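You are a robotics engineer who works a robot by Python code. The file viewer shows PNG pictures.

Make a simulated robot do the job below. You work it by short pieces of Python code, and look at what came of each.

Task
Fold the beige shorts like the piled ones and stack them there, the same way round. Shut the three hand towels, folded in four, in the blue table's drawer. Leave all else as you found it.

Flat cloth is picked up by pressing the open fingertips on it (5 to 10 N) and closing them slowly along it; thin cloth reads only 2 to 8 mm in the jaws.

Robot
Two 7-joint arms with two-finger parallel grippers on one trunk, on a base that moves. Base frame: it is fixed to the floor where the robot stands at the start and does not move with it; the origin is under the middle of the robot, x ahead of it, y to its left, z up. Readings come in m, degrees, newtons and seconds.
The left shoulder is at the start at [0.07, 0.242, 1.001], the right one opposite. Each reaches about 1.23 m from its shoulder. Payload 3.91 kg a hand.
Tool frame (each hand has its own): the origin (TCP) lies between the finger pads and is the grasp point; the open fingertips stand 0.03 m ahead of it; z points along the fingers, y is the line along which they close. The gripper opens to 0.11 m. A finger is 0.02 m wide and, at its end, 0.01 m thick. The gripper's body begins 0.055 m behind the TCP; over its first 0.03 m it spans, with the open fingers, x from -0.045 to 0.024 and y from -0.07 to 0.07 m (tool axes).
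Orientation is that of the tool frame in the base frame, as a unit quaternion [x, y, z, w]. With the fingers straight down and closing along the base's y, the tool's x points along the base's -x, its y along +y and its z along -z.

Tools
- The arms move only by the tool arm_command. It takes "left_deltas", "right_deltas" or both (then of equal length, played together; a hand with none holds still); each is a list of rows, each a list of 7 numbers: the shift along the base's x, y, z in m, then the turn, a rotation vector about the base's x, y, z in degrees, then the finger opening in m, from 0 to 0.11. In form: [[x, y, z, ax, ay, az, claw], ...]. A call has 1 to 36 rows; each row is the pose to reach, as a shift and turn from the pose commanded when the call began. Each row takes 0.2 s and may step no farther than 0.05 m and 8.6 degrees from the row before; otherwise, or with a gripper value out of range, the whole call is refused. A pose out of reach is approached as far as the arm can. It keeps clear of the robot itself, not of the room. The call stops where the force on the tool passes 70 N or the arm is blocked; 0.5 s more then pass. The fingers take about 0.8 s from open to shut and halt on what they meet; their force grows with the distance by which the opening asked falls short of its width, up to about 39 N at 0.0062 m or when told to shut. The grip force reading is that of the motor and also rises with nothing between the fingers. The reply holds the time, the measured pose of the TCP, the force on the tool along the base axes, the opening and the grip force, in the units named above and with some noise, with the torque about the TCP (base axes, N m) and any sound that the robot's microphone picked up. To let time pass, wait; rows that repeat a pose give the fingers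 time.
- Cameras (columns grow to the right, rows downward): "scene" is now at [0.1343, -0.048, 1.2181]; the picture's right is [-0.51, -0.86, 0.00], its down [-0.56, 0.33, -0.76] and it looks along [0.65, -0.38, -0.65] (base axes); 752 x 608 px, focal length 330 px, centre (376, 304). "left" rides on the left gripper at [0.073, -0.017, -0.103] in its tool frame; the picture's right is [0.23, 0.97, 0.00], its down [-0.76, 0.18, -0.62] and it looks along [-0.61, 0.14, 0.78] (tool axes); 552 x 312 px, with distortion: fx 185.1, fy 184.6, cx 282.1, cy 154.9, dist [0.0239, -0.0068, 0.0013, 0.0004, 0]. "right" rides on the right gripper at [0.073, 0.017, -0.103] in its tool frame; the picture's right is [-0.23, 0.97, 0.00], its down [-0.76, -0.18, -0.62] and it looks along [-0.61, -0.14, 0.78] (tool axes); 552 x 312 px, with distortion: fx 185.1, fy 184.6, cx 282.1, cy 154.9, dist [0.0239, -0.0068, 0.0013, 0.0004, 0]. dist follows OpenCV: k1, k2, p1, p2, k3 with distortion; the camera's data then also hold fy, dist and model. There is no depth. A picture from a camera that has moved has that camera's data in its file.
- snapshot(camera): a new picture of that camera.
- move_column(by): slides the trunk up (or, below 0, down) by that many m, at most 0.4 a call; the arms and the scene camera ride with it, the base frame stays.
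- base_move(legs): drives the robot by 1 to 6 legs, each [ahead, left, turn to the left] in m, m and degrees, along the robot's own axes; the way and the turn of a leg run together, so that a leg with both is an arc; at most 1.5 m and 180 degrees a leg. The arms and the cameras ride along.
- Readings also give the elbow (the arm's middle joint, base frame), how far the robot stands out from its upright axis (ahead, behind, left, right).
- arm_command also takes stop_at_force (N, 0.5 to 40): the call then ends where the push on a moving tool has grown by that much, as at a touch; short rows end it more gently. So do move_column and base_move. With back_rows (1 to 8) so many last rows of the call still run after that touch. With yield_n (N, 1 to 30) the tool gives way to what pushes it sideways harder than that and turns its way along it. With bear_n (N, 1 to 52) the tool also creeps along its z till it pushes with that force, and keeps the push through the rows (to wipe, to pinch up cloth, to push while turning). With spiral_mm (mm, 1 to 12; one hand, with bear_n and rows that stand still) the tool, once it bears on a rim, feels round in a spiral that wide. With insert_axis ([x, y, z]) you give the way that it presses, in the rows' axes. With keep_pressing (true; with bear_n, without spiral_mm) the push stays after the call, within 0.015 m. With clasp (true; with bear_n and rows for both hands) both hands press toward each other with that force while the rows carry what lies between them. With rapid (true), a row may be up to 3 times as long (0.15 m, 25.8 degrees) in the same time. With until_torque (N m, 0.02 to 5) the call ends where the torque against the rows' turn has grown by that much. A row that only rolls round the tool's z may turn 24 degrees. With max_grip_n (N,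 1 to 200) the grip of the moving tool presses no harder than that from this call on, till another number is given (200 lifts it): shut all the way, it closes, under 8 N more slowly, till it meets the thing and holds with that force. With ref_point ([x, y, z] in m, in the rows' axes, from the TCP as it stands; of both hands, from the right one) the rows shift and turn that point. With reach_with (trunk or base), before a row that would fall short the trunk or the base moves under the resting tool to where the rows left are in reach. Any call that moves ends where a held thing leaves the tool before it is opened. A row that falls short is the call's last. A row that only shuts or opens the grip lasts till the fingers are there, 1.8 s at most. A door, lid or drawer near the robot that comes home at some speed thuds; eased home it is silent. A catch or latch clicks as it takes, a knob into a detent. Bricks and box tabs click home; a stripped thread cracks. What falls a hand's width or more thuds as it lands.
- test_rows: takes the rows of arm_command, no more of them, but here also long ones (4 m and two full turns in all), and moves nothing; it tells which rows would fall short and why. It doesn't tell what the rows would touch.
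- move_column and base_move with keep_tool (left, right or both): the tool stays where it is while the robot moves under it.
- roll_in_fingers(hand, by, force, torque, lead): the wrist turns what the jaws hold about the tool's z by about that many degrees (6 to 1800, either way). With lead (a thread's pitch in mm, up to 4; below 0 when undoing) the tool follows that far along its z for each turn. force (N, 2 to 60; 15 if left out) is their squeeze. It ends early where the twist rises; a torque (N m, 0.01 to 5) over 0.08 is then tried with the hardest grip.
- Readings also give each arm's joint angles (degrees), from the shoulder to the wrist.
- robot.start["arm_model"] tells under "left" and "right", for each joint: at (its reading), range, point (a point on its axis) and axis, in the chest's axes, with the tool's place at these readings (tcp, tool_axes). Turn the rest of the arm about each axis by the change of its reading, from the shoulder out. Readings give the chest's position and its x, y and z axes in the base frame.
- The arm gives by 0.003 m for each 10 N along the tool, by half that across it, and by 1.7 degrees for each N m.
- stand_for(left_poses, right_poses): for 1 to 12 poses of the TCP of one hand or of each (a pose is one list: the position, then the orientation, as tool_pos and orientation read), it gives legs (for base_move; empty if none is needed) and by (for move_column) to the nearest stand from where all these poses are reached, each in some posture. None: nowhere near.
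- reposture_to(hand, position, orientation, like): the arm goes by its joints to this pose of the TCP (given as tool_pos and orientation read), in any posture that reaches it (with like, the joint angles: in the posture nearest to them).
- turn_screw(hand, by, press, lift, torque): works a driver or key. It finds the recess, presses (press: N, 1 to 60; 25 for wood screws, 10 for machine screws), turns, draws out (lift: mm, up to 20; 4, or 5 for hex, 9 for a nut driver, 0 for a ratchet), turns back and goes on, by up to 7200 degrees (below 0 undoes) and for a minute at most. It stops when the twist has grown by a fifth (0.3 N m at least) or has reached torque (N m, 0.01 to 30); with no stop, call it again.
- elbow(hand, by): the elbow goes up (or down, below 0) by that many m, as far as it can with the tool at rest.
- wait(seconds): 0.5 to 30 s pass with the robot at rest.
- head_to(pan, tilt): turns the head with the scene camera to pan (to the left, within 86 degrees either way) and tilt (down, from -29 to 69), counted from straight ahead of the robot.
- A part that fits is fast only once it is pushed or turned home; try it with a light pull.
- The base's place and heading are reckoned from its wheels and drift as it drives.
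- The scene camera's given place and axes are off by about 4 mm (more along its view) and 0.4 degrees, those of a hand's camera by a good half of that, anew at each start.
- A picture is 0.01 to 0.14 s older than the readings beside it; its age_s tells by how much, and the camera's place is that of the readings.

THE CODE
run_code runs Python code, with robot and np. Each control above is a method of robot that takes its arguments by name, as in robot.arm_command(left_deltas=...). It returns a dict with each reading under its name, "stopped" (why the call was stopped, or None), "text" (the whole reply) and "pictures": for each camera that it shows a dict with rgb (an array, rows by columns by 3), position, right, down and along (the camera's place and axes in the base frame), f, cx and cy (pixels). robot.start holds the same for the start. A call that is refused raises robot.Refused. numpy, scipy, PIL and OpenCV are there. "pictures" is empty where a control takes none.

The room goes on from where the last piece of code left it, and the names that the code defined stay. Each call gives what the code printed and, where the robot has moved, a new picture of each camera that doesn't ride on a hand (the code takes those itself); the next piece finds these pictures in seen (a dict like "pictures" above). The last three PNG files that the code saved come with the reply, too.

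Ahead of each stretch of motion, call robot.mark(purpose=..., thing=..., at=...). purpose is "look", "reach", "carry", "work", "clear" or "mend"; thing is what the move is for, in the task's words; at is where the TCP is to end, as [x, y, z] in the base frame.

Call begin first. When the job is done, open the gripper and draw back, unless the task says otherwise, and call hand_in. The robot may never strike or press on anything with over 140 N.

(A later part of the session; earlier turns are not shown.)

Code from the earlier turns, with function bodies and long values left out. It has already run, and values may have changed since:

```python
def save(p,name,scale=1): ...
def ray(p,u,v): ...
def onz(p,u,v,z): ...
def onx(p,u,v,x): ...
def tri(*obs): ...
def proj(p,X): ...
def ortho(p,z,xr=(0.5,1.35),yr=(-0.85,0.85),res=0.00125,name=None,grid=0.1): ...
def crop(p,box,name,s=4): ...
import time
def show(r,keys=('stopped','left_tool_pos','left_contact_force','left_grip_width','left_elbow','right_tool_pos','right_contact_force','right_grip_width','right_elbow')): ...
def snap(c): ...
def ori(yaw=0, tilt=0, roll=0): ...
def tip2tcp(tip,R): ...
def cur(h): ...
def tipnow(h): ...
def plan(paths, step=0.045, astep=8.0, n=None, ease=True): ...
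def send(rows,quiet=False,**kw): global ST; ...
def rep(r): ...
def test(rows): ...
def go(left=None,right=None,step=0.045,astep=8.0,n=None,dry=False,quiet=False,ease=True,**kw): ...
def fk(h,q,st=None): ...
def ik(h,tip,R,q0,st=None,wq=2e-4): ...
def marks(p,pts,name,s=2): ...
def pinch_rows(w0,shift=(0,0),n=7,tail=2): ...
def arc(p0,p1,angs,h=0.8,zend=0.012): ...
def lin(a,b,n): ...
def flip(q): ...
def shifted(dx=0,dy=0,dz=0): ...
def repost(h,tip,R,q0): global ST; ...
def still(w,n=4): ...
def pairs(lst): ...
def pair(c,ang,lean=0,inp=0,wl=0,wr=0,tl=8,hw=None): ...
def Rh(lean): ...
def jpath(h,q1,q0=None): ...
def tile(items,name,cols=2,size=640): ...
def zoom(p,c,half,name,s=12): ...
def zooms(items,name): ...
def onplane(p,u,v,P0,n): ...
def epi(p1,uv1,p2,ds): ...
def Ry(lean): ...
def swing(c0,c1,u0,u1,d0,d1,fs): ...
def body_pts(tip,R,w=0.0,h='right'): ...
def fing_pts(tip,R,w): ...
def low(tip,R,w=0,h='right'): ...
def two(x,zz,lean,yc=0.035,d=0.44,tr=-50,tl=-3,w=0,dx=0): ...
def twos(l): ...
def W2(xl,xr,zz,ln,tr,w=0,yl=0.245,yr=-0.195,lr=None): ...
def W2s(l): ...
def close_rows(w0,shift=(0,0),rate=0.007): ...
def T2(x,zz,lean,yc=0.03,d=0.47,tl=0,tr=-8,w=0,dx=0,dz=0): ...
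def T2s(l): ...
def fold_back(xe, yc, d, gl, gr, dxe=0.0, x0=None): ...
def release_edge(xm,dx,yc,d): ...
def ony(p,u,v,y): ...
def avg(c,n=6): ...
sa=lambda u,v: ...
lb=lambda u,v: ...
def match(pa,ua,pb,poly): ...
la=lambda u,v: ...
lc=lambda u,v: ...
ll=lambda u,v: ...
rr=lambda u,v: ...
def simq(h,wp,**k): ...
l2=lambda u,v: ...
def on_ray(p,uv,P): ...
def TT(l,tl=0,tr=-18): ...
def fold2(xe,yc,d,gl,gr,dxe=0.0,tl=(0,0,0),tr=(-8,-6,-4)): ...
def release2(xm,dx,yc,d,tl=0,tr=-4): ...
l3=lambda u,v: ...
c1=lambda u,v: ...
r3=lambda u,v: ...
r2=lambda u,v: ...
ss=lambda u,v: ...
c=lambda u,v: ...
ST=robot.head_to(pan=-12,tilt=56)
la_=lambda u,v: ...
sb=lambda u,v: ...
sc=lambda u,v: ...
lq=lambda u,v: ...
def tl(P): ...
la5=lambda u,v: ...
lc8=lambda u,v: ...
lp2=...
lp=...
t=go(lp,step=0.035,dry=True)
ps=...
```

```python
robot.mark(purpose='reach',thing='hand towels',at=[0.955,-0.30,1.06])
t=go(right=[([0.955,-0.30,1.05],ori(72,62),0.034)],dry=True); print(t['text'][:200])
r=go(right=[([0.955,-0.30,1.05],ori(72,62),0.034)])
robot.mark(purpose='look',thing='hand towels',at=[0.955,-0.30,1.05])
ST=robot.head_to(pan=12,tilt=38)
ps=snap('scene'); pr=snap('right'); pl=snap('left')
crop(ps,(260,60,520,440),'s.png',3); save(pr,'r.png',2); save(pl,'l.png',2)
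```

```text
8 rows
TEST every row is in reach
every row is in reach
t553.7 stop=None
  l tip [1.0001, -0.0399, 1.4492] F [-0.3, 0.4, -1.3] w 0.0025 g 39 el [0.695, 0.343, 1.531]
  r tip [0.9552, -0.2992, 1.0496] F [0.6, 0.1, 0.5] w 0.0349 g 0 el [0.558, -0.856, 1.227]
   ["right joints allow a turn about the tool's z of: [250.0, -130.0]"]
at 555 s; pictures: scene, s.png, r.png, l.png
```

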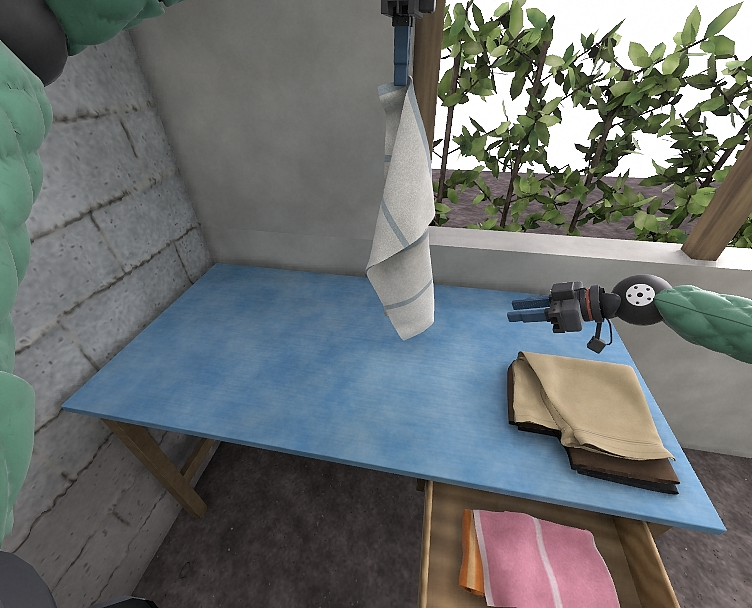

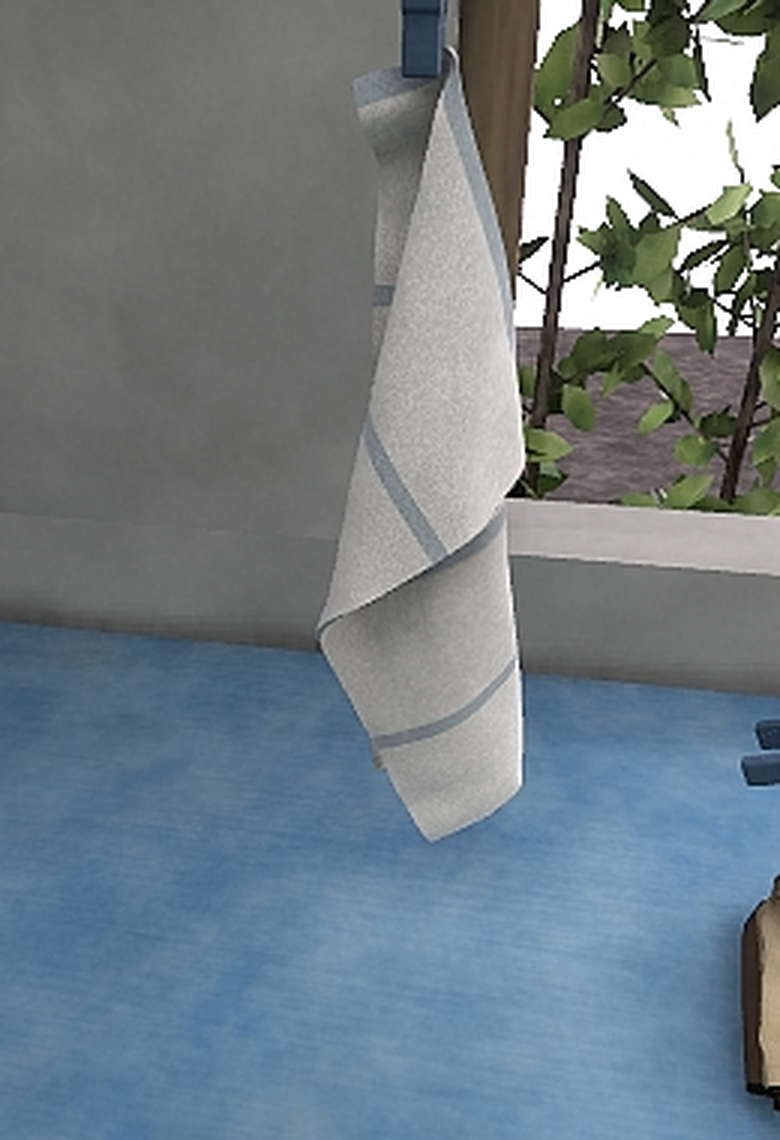

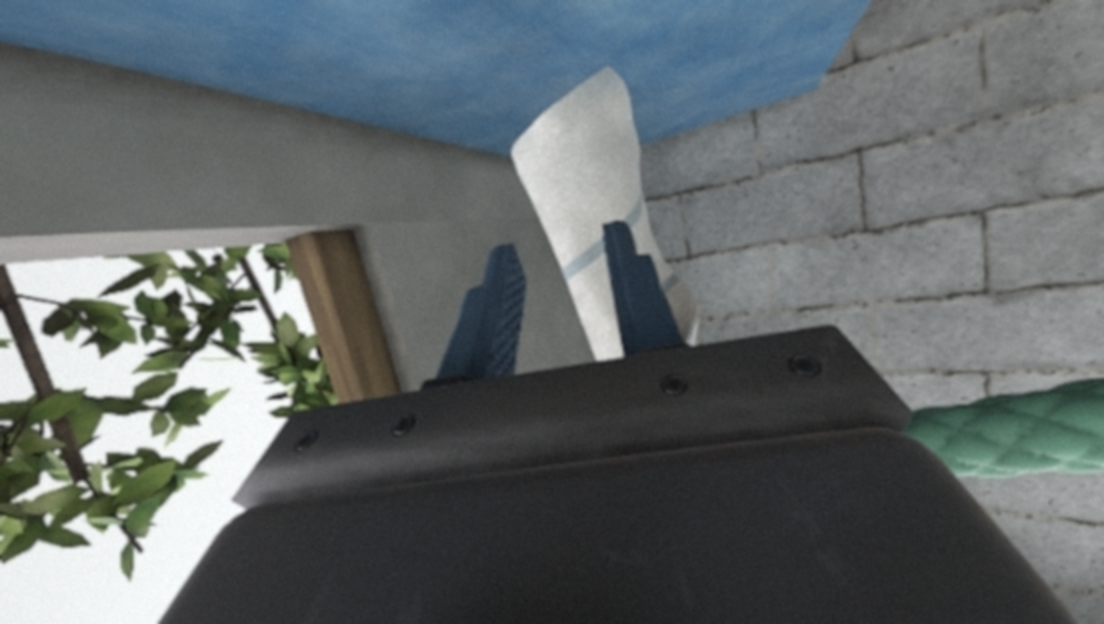

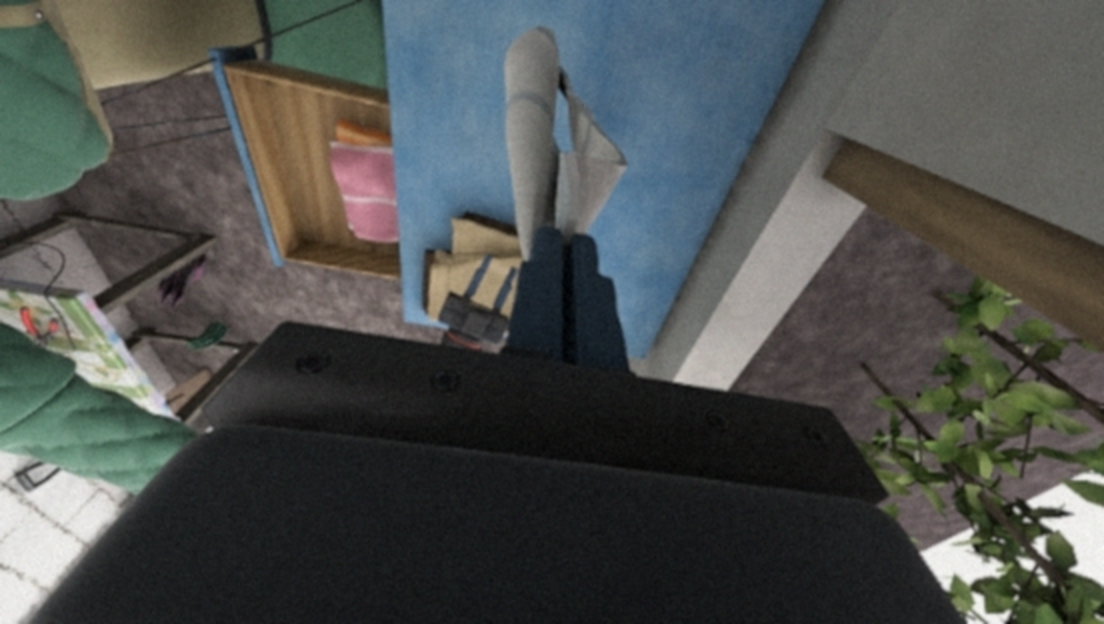

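```python
ps=snap('scene'); pr=snap('right'); pl=snap('left')
crop(ps,(360,280,450,350),'s.png',12); crop(pr,(240,20,360,140),'r.png',8); crop(pl,(230,0,340,130),'l.png',8)
print(tri((ps,404,340),(pr,304.5,34)), tri((ps,434,323),(pr,256,76)))
print(match(ps,(420,332),pr,[(304.5,34),(280,52),(256,76)]))
print(match(ps,(385,308),pr,[(304.5,34),(318,62),(322,100),(335,135),(349,160)]))
```

```text
(array([ 0.9771, -0.0726,  0.8985]), [0.003, 0.003]) (array([ 1.0366, -0.1467,  0.9456]), [0.0236, 0.0236])
(array([ 0.9879, -0.1111,  0.9206]), np.float64(0.0001), array([294.7,  41.2]))
(array([ 0.9751, -0.0216,  0.9956]), np.float64(0.0007), array([320.9,  89.9]))
at 555 s; pictures: s.png, r.png, l.png
```

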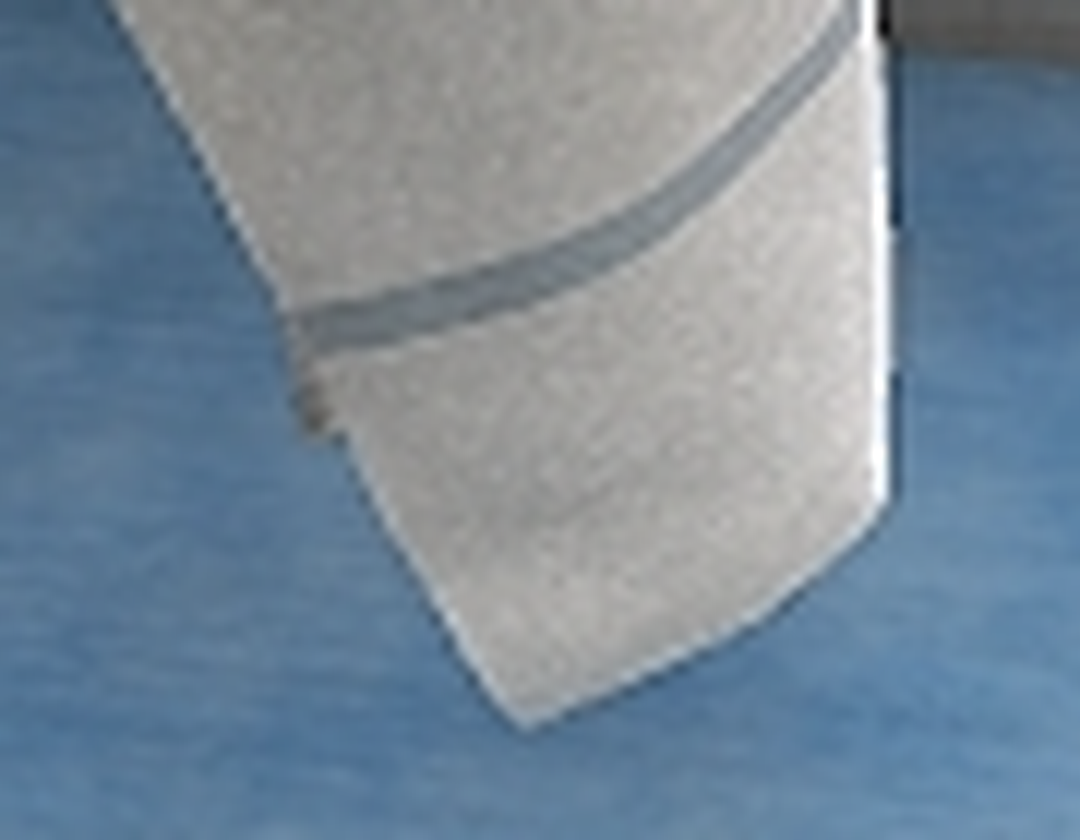

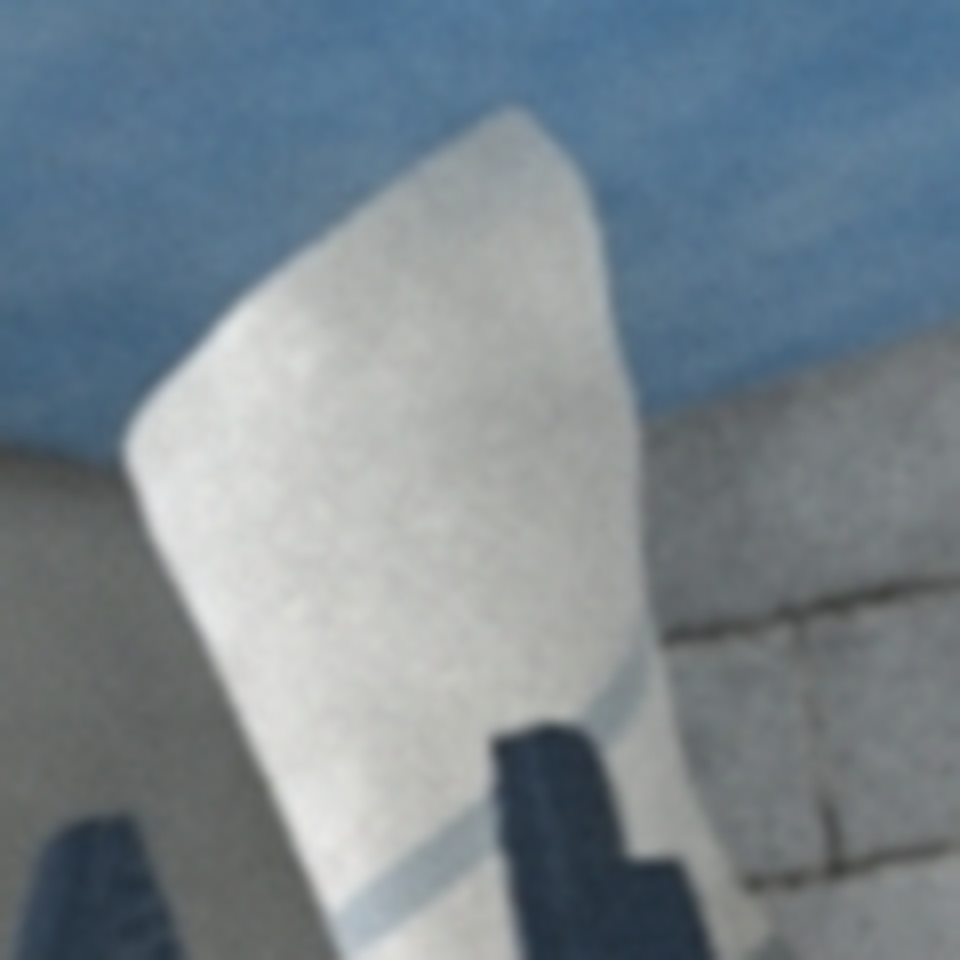

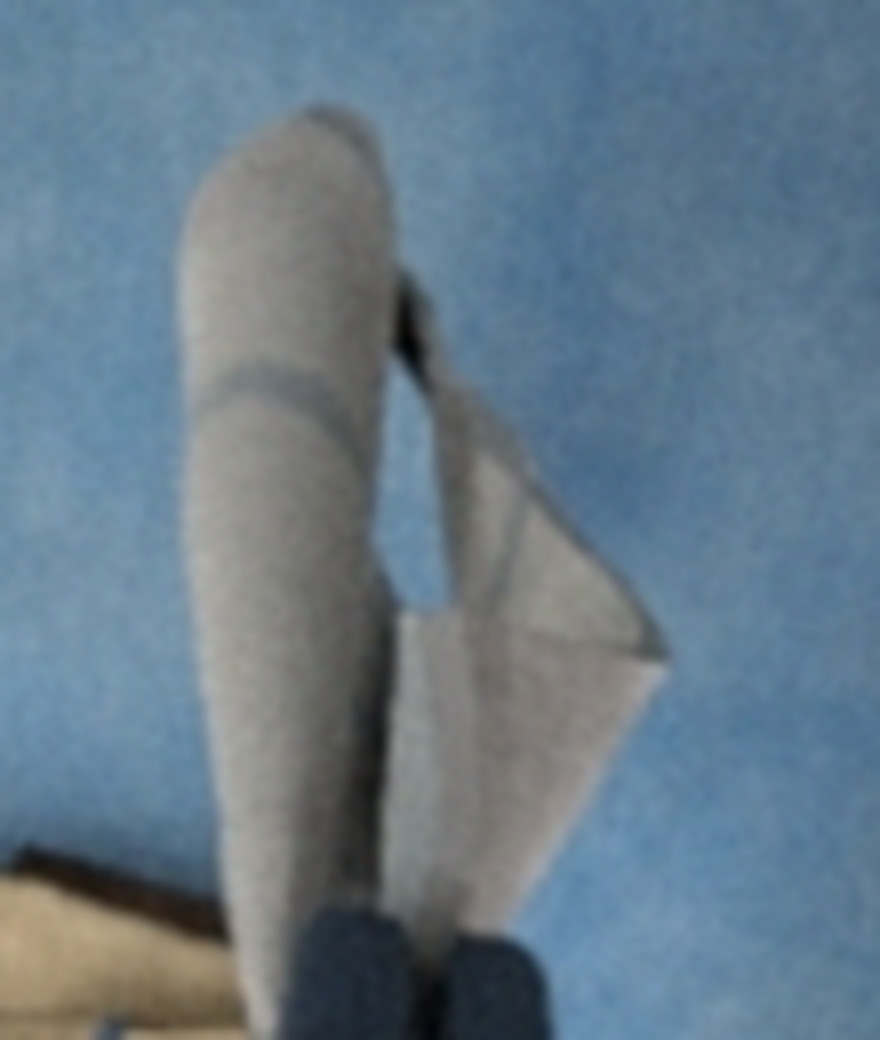

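```python
lp=[([1.0,-0.04,1.455],ori(-5,0,0),0),([1.0,-0.04,1.46],ori(80,0,0),0)]
t=go(lp,astep=7,dry=True); print(t['text'][:300])
if 'every row' in t['text']:
    robot.mark(purpose='mend',thing='hand towels',at=[1.0,-0.04,1.46])
    r=go(lp,astep=7)
    time.sleep(2.8)
    ps=snap('scene'); pr=snap('right'); pl=snap('left')
    crop(ps,(300,60,500,380),'s.png',4); crop(pr,(180,0,420,200),'r.png',4); save(pl,'l.png',2)
```

```text
25 rows
TEST every row is in reach
every row is in reach
t560.4 stop=None
  l tip [0.9997, -0.0401, 1.4608] F [-0.3, 0.1, -1.1] w 0.0025 g 39 el [0.627, 0.309, 1.641]
  r tip [0.955, -0.2988, 1.0503] F [0.5, 0.0, 0.2] w 0.0349 g 0 el [0.559, -0.856, 1.227]
   ["left joints allow a turn about the tool's z of: [310.0, -60.0]"]
at 562 s; pictures: scene, s.png, r.png, l.png
```

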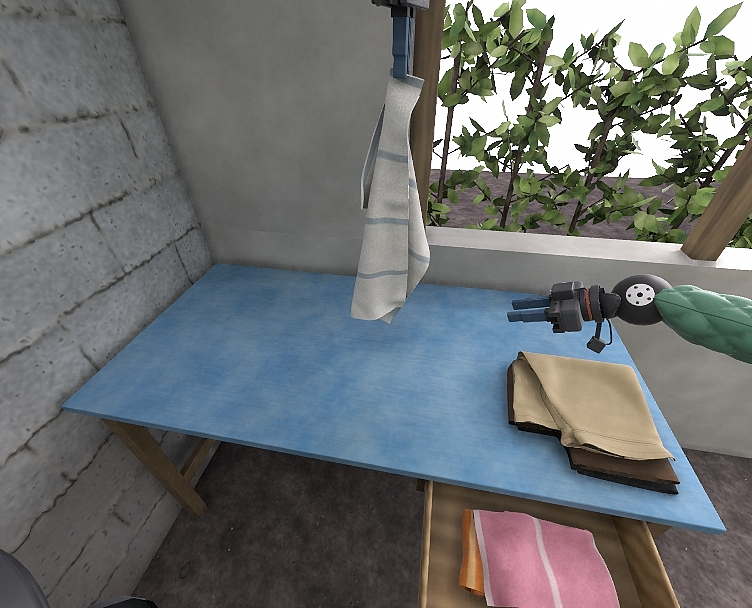

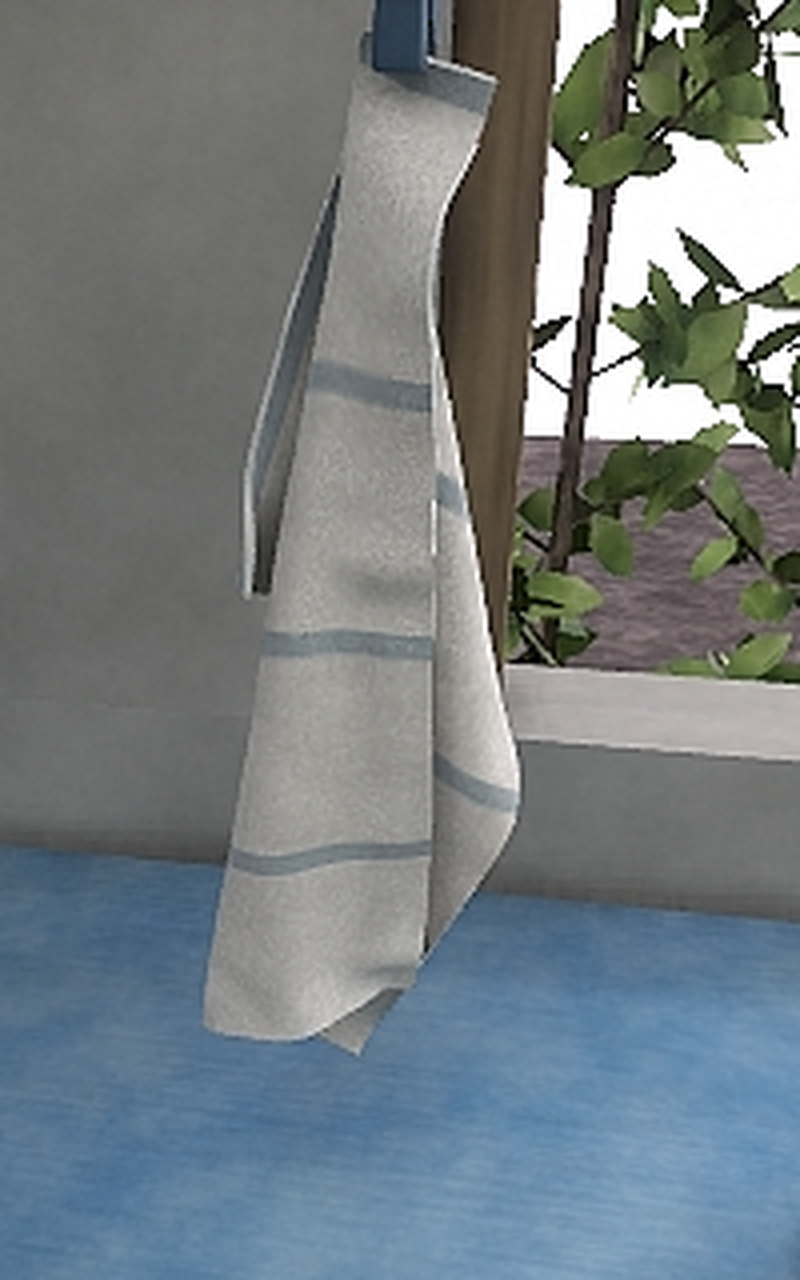

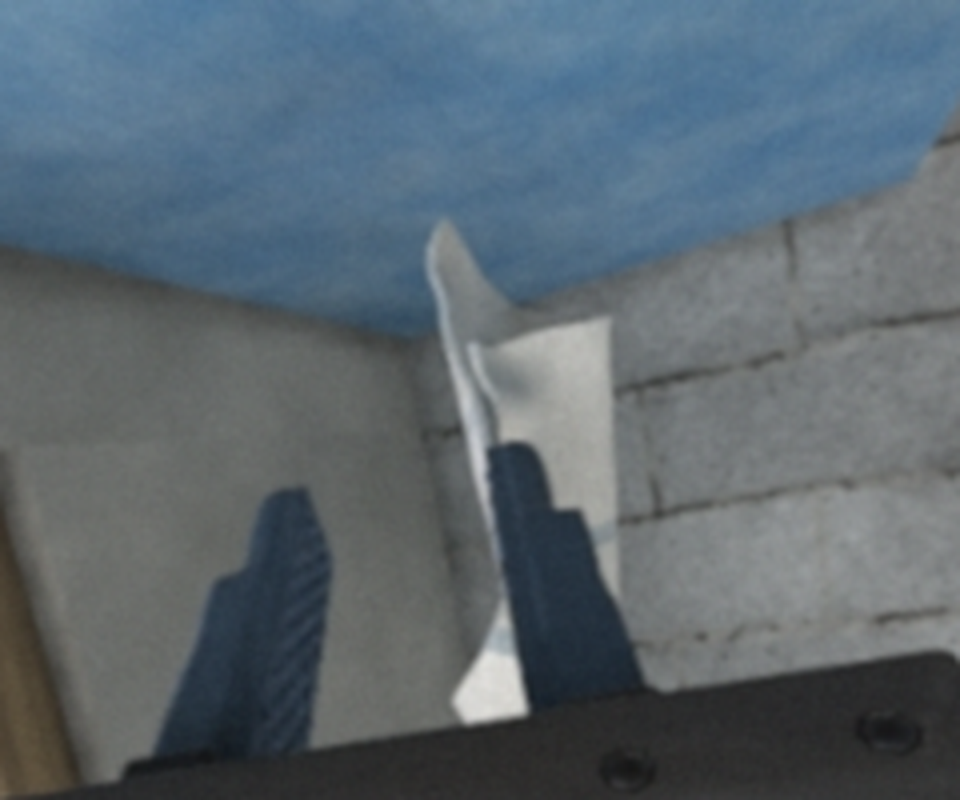

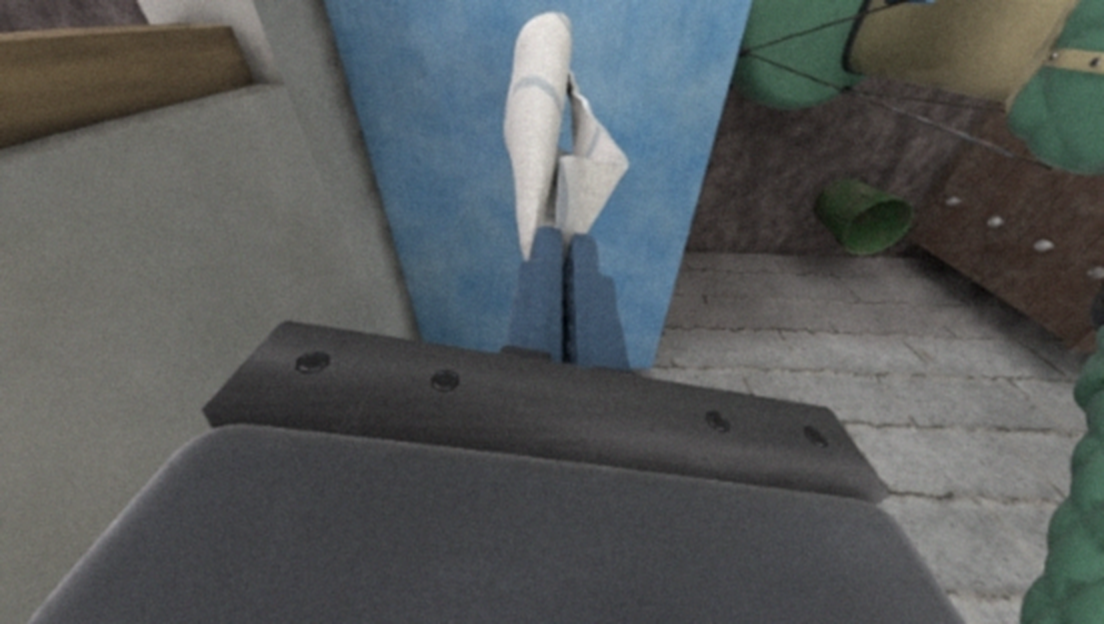

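```python
ps=avg('scene',4); pr=avg('right',4)
crop(ps,(340,270,440,340),'s.png',11); crop(pr,(260,40,350,130),'r.png',10)
print('D',tri((ps,403.2,306.7),(pr,298.2,85.7)),'C',tri((ps,390.2,323.5),(pr,290.7,55)))
print('Dedge',match(ps,(378,319),pr,[(298.2,85.7),(305,85.5),(315,82),(332,79.5)]),match(ps,(390,310),pr,[(298.2,85.7),(305,85.5),(315,82),(332,79.5)]))
print('Clong',match(ps,(410,293),pr,[(290.7,55),(287,65),(294,90),(302,125)]),match(ps,(397,312),pr,[(290.7,55),(287,65),(294,90),(302,125)]))
print('Cshort',match(ps,(381,319),pr,[(290.7,55),(300,70),(310,77)]))
```

```text
D (array([ 1.0097, -0.062 ,  0.9808]), [0.0019, 0.0019]) C (array([ 1.0235, -0.028 ,  0.9085]), [0.004, 0.004])
Dedge (array([ 0.9533, -0.0089,  0.9785]), np.float64(0.002), array([330.9,  79.7])) (array([ 0.989 , -0.0317,  0.9795]), np.float64(0.0002), array([312.3,  82.9]))
Clong (array([ 1.0157, -0.0756,  1.0183]), np.float64(0.0007), array([297.2, 104. ])) (array([ 1.0322, -0.0437,  0.9395]), np.float64(0.0), array([287.9,  68.3]))
Cshort (array([1.0344, 0.    , 0.9049]), np.float64(0.0001), array([291.3,  56. ]))
at 562 s; pictures: s.png, r.png
```

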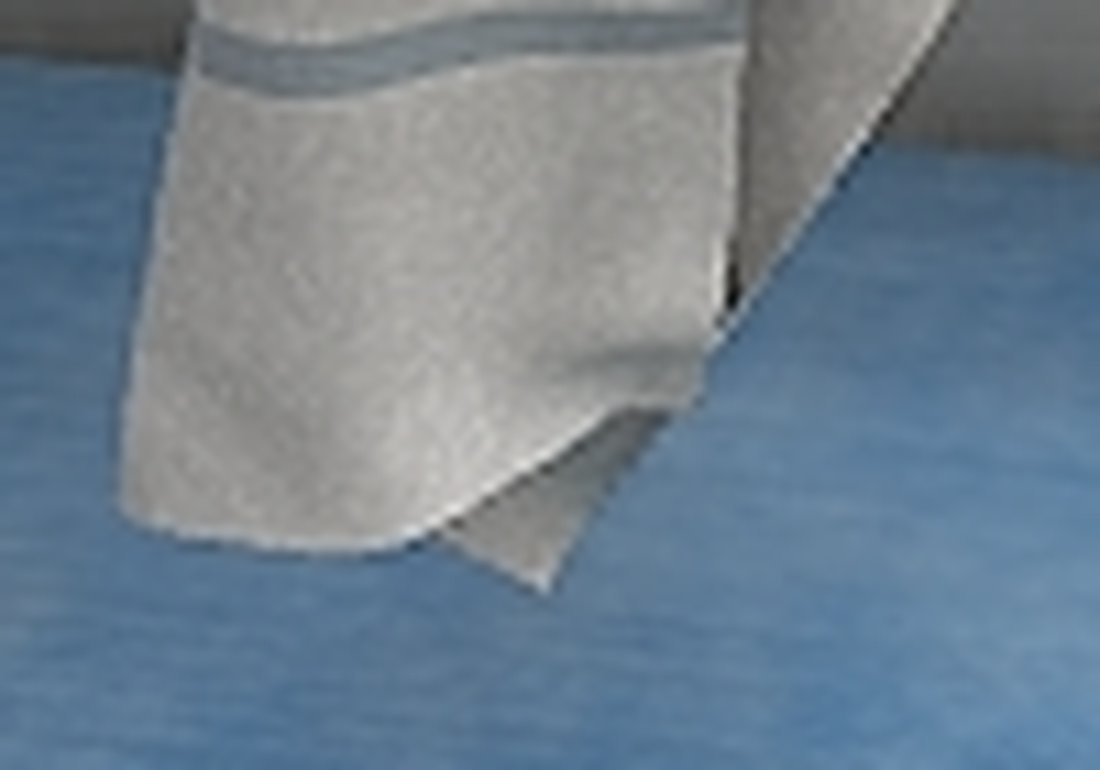

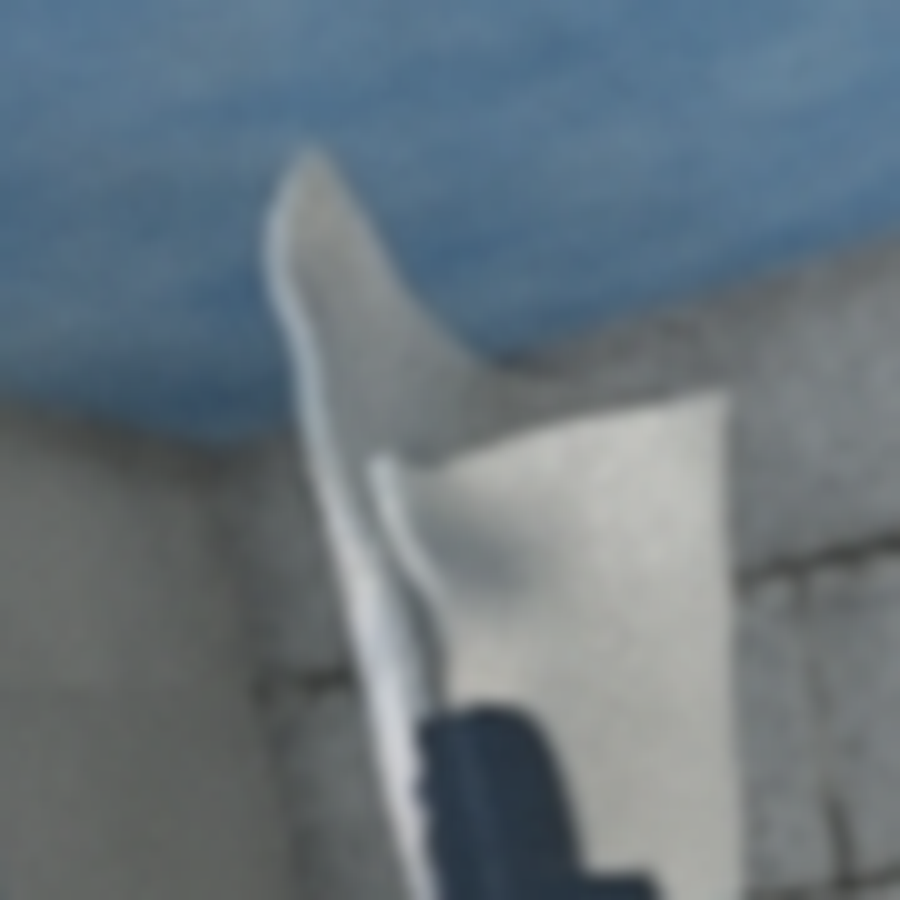

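```python
C=np.array([1.0235,-0.028,0.9085+0.12])
lp=[([1.0,-0.04,1.58],ori(80,0,0),0)]
rp=[([1.0,-0.20,1.04],ori(82,84),0.034),(C+[0.003,-0.055,0.006],ori(88,102),0.034)]
t=go(lp,rp,step=0.03,dry=True); print(t['text'][:400])
simq('right',rp,step=0.03,astep=8,n=None,ease=True)
print(ST['right_joint angles'],ST['right_elbow'])
print([ (j['range']) for j in robot.start['arm_model']['right']['joints']] if 'joints' in robot.start['arm_model']['right'] else robot.start['arm_model']['right'].keys())
```

```text
Traceback (most recent call last):
  File "code189", line 4, in <module>
    t=go(lp,rp,step=0.03,dry=True); print(t['text'][:400])
  File "code8", line 67, in go
    rows=plan(paths,step,astep,n,ease)
  File "code8", line 32, in plan
    RR=Slerp(t,Rot.concatenate(Rs))(s); ww=np.interp(s,t,ws)
       ~~~~~^^^^^^^^^^^^^^^^^^^^^^^
ValueError: Expected number of rotations to be equal to number of timestamps given, got 3 rotations and 2 timestamps.
at 562 s; pictures: none, as the robot has not moved
```

```python
lp=[([1.0,-0.04,1.54],ori(80,0,0),0),([1.0,-0.04,1.58],ori(80,0,0),0)]
t=go(lp,rp,step=0.03,dry=True); print(t['text'][:400])
simq('right',rp,step=0.03,astep=8,n=None,ease=True)
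print(ST['right_joint angles'],ST['right_elbow'])
print(robot.start['arm_model']['right'])
```

```text
8 rows
TEST every row is in reach
every row is in reach
[ 72.  60. -84. 112. 127. -28. -54.] 0.003 [ 0.58 -0.84  1.19]
[ 65.  57. -77. 109. 134. -29. -63.] 0.003 [ 0.59 -0.82  1.15]
[ 59.  52. -70. 105. 140. -31. -72.] 0.002 [ 0.6  -0.79  1.11]
[ 54.  47. -65. 101. 145. -35. -80.] 0.002 [ 0.61 -0.76  1.06]
[ 51.  42. -62.  98. 148. -36. -84.] 0.001 [ 0.63 -0.73  1.03]
[ 49.  38. -59.  95. 150. -38. -88.] 0.001 [ 0.64 -0.7   1.  ]
[ 47.  34. -57.  92. 152. -40. -91.] 0.001 [ 0.64 -0.66  0.98]
[ 46.  30. -55.  89. 153. -42. -94.] 0.001 [ 0.65 -0.63  0.96]
[78.7, 63.1, -90.1, 115.6, 118.6, -27.3, -44.1] [0.559, -0.856, 1.227]
{'at': [-0.18, 105.63, 1.73, 126.48, -76.83, 81.75, -144.2], 'range': [[-66.0, 170.0], [-23.0, 147.0], [-147.0, 147.0], [2.0, 144.0], [-164.0, 164.0], [-115.0, 115.0], [-172.0, 172.0]], 'point': [[0.0615, -0.1522, 0.0018], [0.0615, -0.2388, 0.0021], [0.0612, -0.3949, 0.0464], [0.0978, -0.7587, 0.1511], [0.2483, -0.6949, 0.1385], [0.5214, -0.4985, 0.0928], [0.5223, -0.4988, 0.0378]], 'axis': [[0.0, -1.0, 0.0037], [-1.0, 0.0, -0.0053], [-0.0015, -0.962, 0.273], [-0.0354, 0.2729, 0.9614], [0.8045, 0.5785, -0.1346], [-0.5854, 0.8106, -0.0146], [0.0159, -0.0065, -0.9999]], 'slides': [False, False, False, False, False, False, False], 'tcp': [0.5244, -0.4997, -0.0972], 'tool_axes': [[-0.9999, -0.0007, -0.0159], [-0.0006, 1.0, -0.0065], [0.0159, -0.0065, -0.9999]]}
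at 562 s; pictures: scene
```

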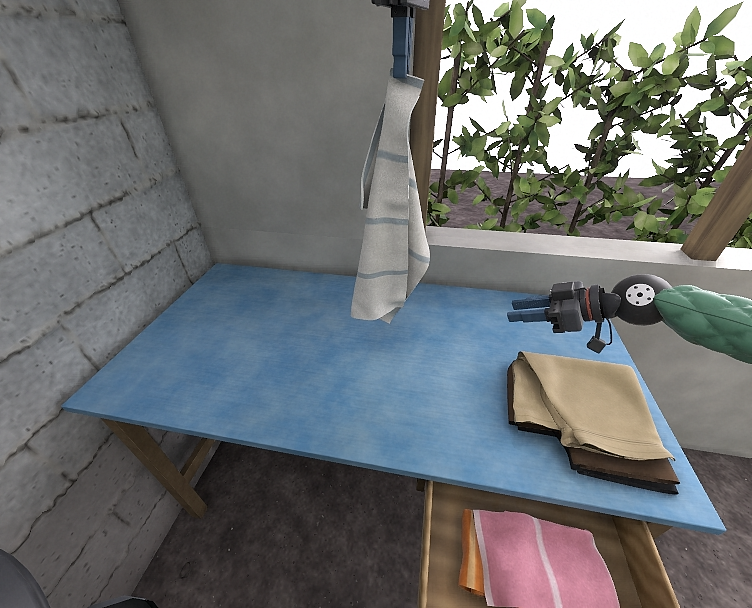

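```python
C=np.array([1.0235,-0.028,0.9085+0.15])
lp=[([1.0,-0.04,1.56],ori(80,0,0),0),([1.0,-0.04,1.61],ori(80,0,0),0)]
rp=[([1.0,-0.20,1.06],ori(82,84),0.034),(C+[0.003,-0.06,0.008],ori(88,100),0.034)]
t=go(lp,rp,step=0.025,astep=6,dry=True); print(t['text'][:200])
if 'every row' in t['text']:
    robot.mark(purpose='reach',thing='hand towels',at=[1.027,-0.088,1.066])
    r=go(lp,rp,step=0.025,astep=6)
    time.sleep(1.5)
    ps=avg('scene',3); pr=avg('right',3)
    print(proj(ps,C),proj(pr,C))
    crop(ps,(340,200,520,330),'s.png',6); crop(pr,(200,40,360,190),'r.png',6)
```

```text
9 rows
TEST every row is in reach
every row is in reach
t564.2 stop=None
  l tip [0.9995, -0.0393, 1.6096] F [-0.2, 0.5, -0.9] w 0.0025 g 39 el [0.611, 0.258, 1.681]
  r tip [1.0261, -0.0878, 1.0664] F [1.1, -1.2, 0.5] w 0.0349 g 0 el [0.636, -0.625, 0.942]
   ["left joints allow a turn about the tool's z of: [300.0, -60.0]", "right joints allow a turn about the tool's z of: [270.0, -110.0]"]
[392.41134424 275.69671865] [283.13663068  79.97529505]
at 565 s; pictures: scene, s.png, r.png
```

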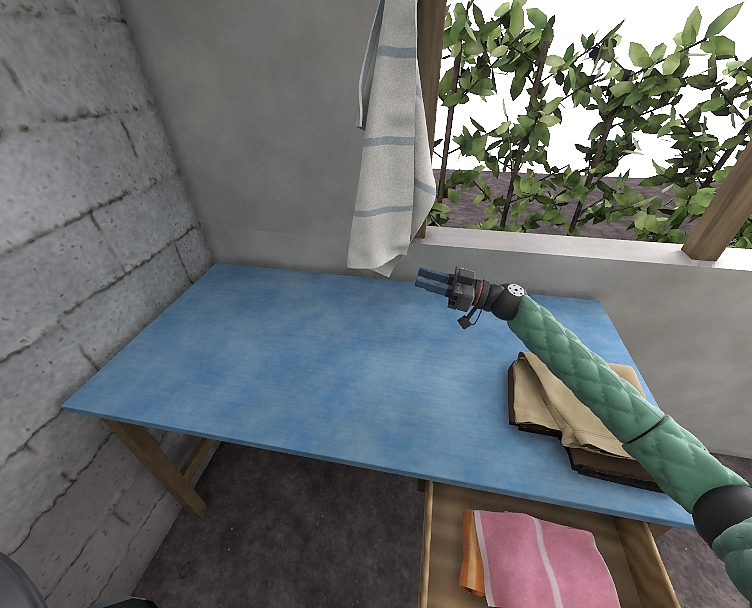

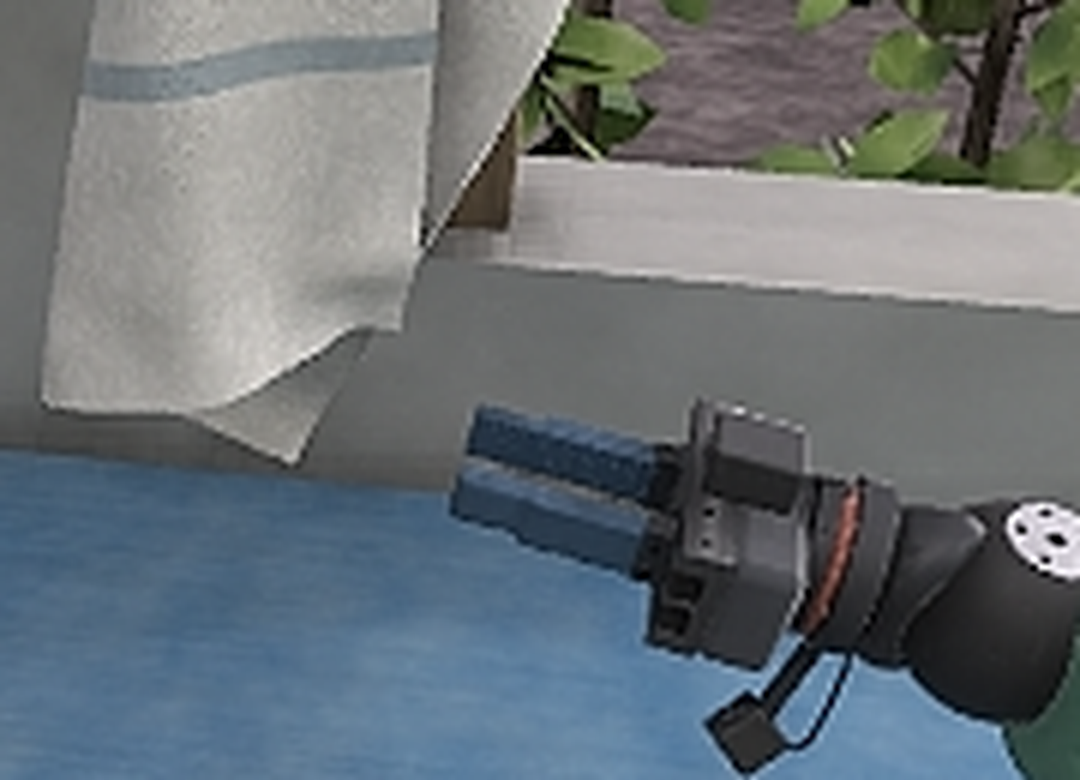

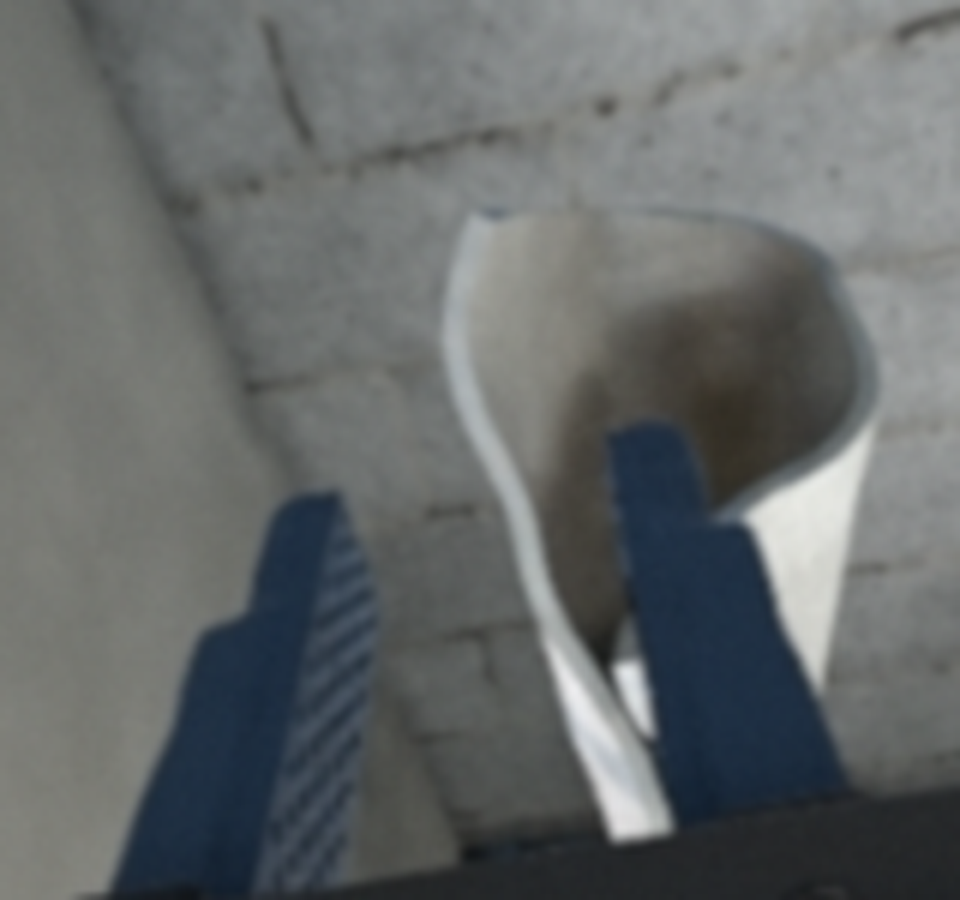

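```python
print('C',tri((ps,340+293/6,200+463/6),(pr,200+478/6,40+213/6)))
poly=[(200+478/6,40+213/6),(200+457/6,40+300/6),(200+460/6,40+380/6),(200+505/6,40+480/6),(200+540/6,40+600/6)]
for u in [(315,425),(340,375),(365,330)]: print(match(ps,(340+u[0]/6,200+u[1]/6),pr,poly))
poly=[(200+478/6,40+213/6),(200+600/6,40+208/6),(200+740/6,40+220/6)]
for u in [(250,443),(195,415)]: print(match(ps,(340+u[0]/6,200+u[1]/6),pr,poly))
```

```text
C (array([ 1.0252, -0.0203,  1.0546]), [0.0025, 0.0025])
(array([ 1.0323, -0.0264,  1.0664]), np.float64(0.0002), array([276.6,  88.1]))
(array([ 1.0336, -0.0355,  1.0903]), np.float64(0.0002), array([280.7, 112.2]))
(array([ 1.0304, -0.0451,  1.1139]), np.float64(0.0), array([288.1, 133.3]))
(array([ 1.0124, -0.0037,  1.0677]), np.float64(0.0), array([294.6,  74.9]))
(array([1.0115, 0.0184, 1.0786]), np.float64(0.0001), array([295.9,  74.8]))
at 565 s; pictures: none, as the robot has not moved
```

```python
robot.mark(purpose='reach',thing='hand towels',at=[1.025,-0.001,1.078])
r=go(right=[([1.026,-0.001,1.078],ori(88,101),0.034)],step=0.02,quiet=True)
pr0=snap('right'); ps0=snap('scene')
r=send({'right':still(0,1)})
ps=avg('scene',3); pr=avg('right',3)
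crop(ps,(330,200,480,330),'s.png',7); crop(pr,(200,40,360,190),'r.png',6); crop(pr0,(200,40,360,190),'r0.png',5)
```

```text
t567.9 stop=None
  l tip [1.0, -0.0383, 1.6092] F [-0.4, 0.4, -1.1] w 0.0025 g 39 el [0.611, 0.257, 1.681]
  r tip [1.0265, -0.0017, 1.0784] F [1.0, -1.0, 0.4] w 0.0029 g 39 el [0.666, -0.567, 0.937]
   ["right joints allow a turn about the tool's z of: [270.0, -100.0]"]
at 568 s; pictures: scene, s.png, r.png, r0.png
```

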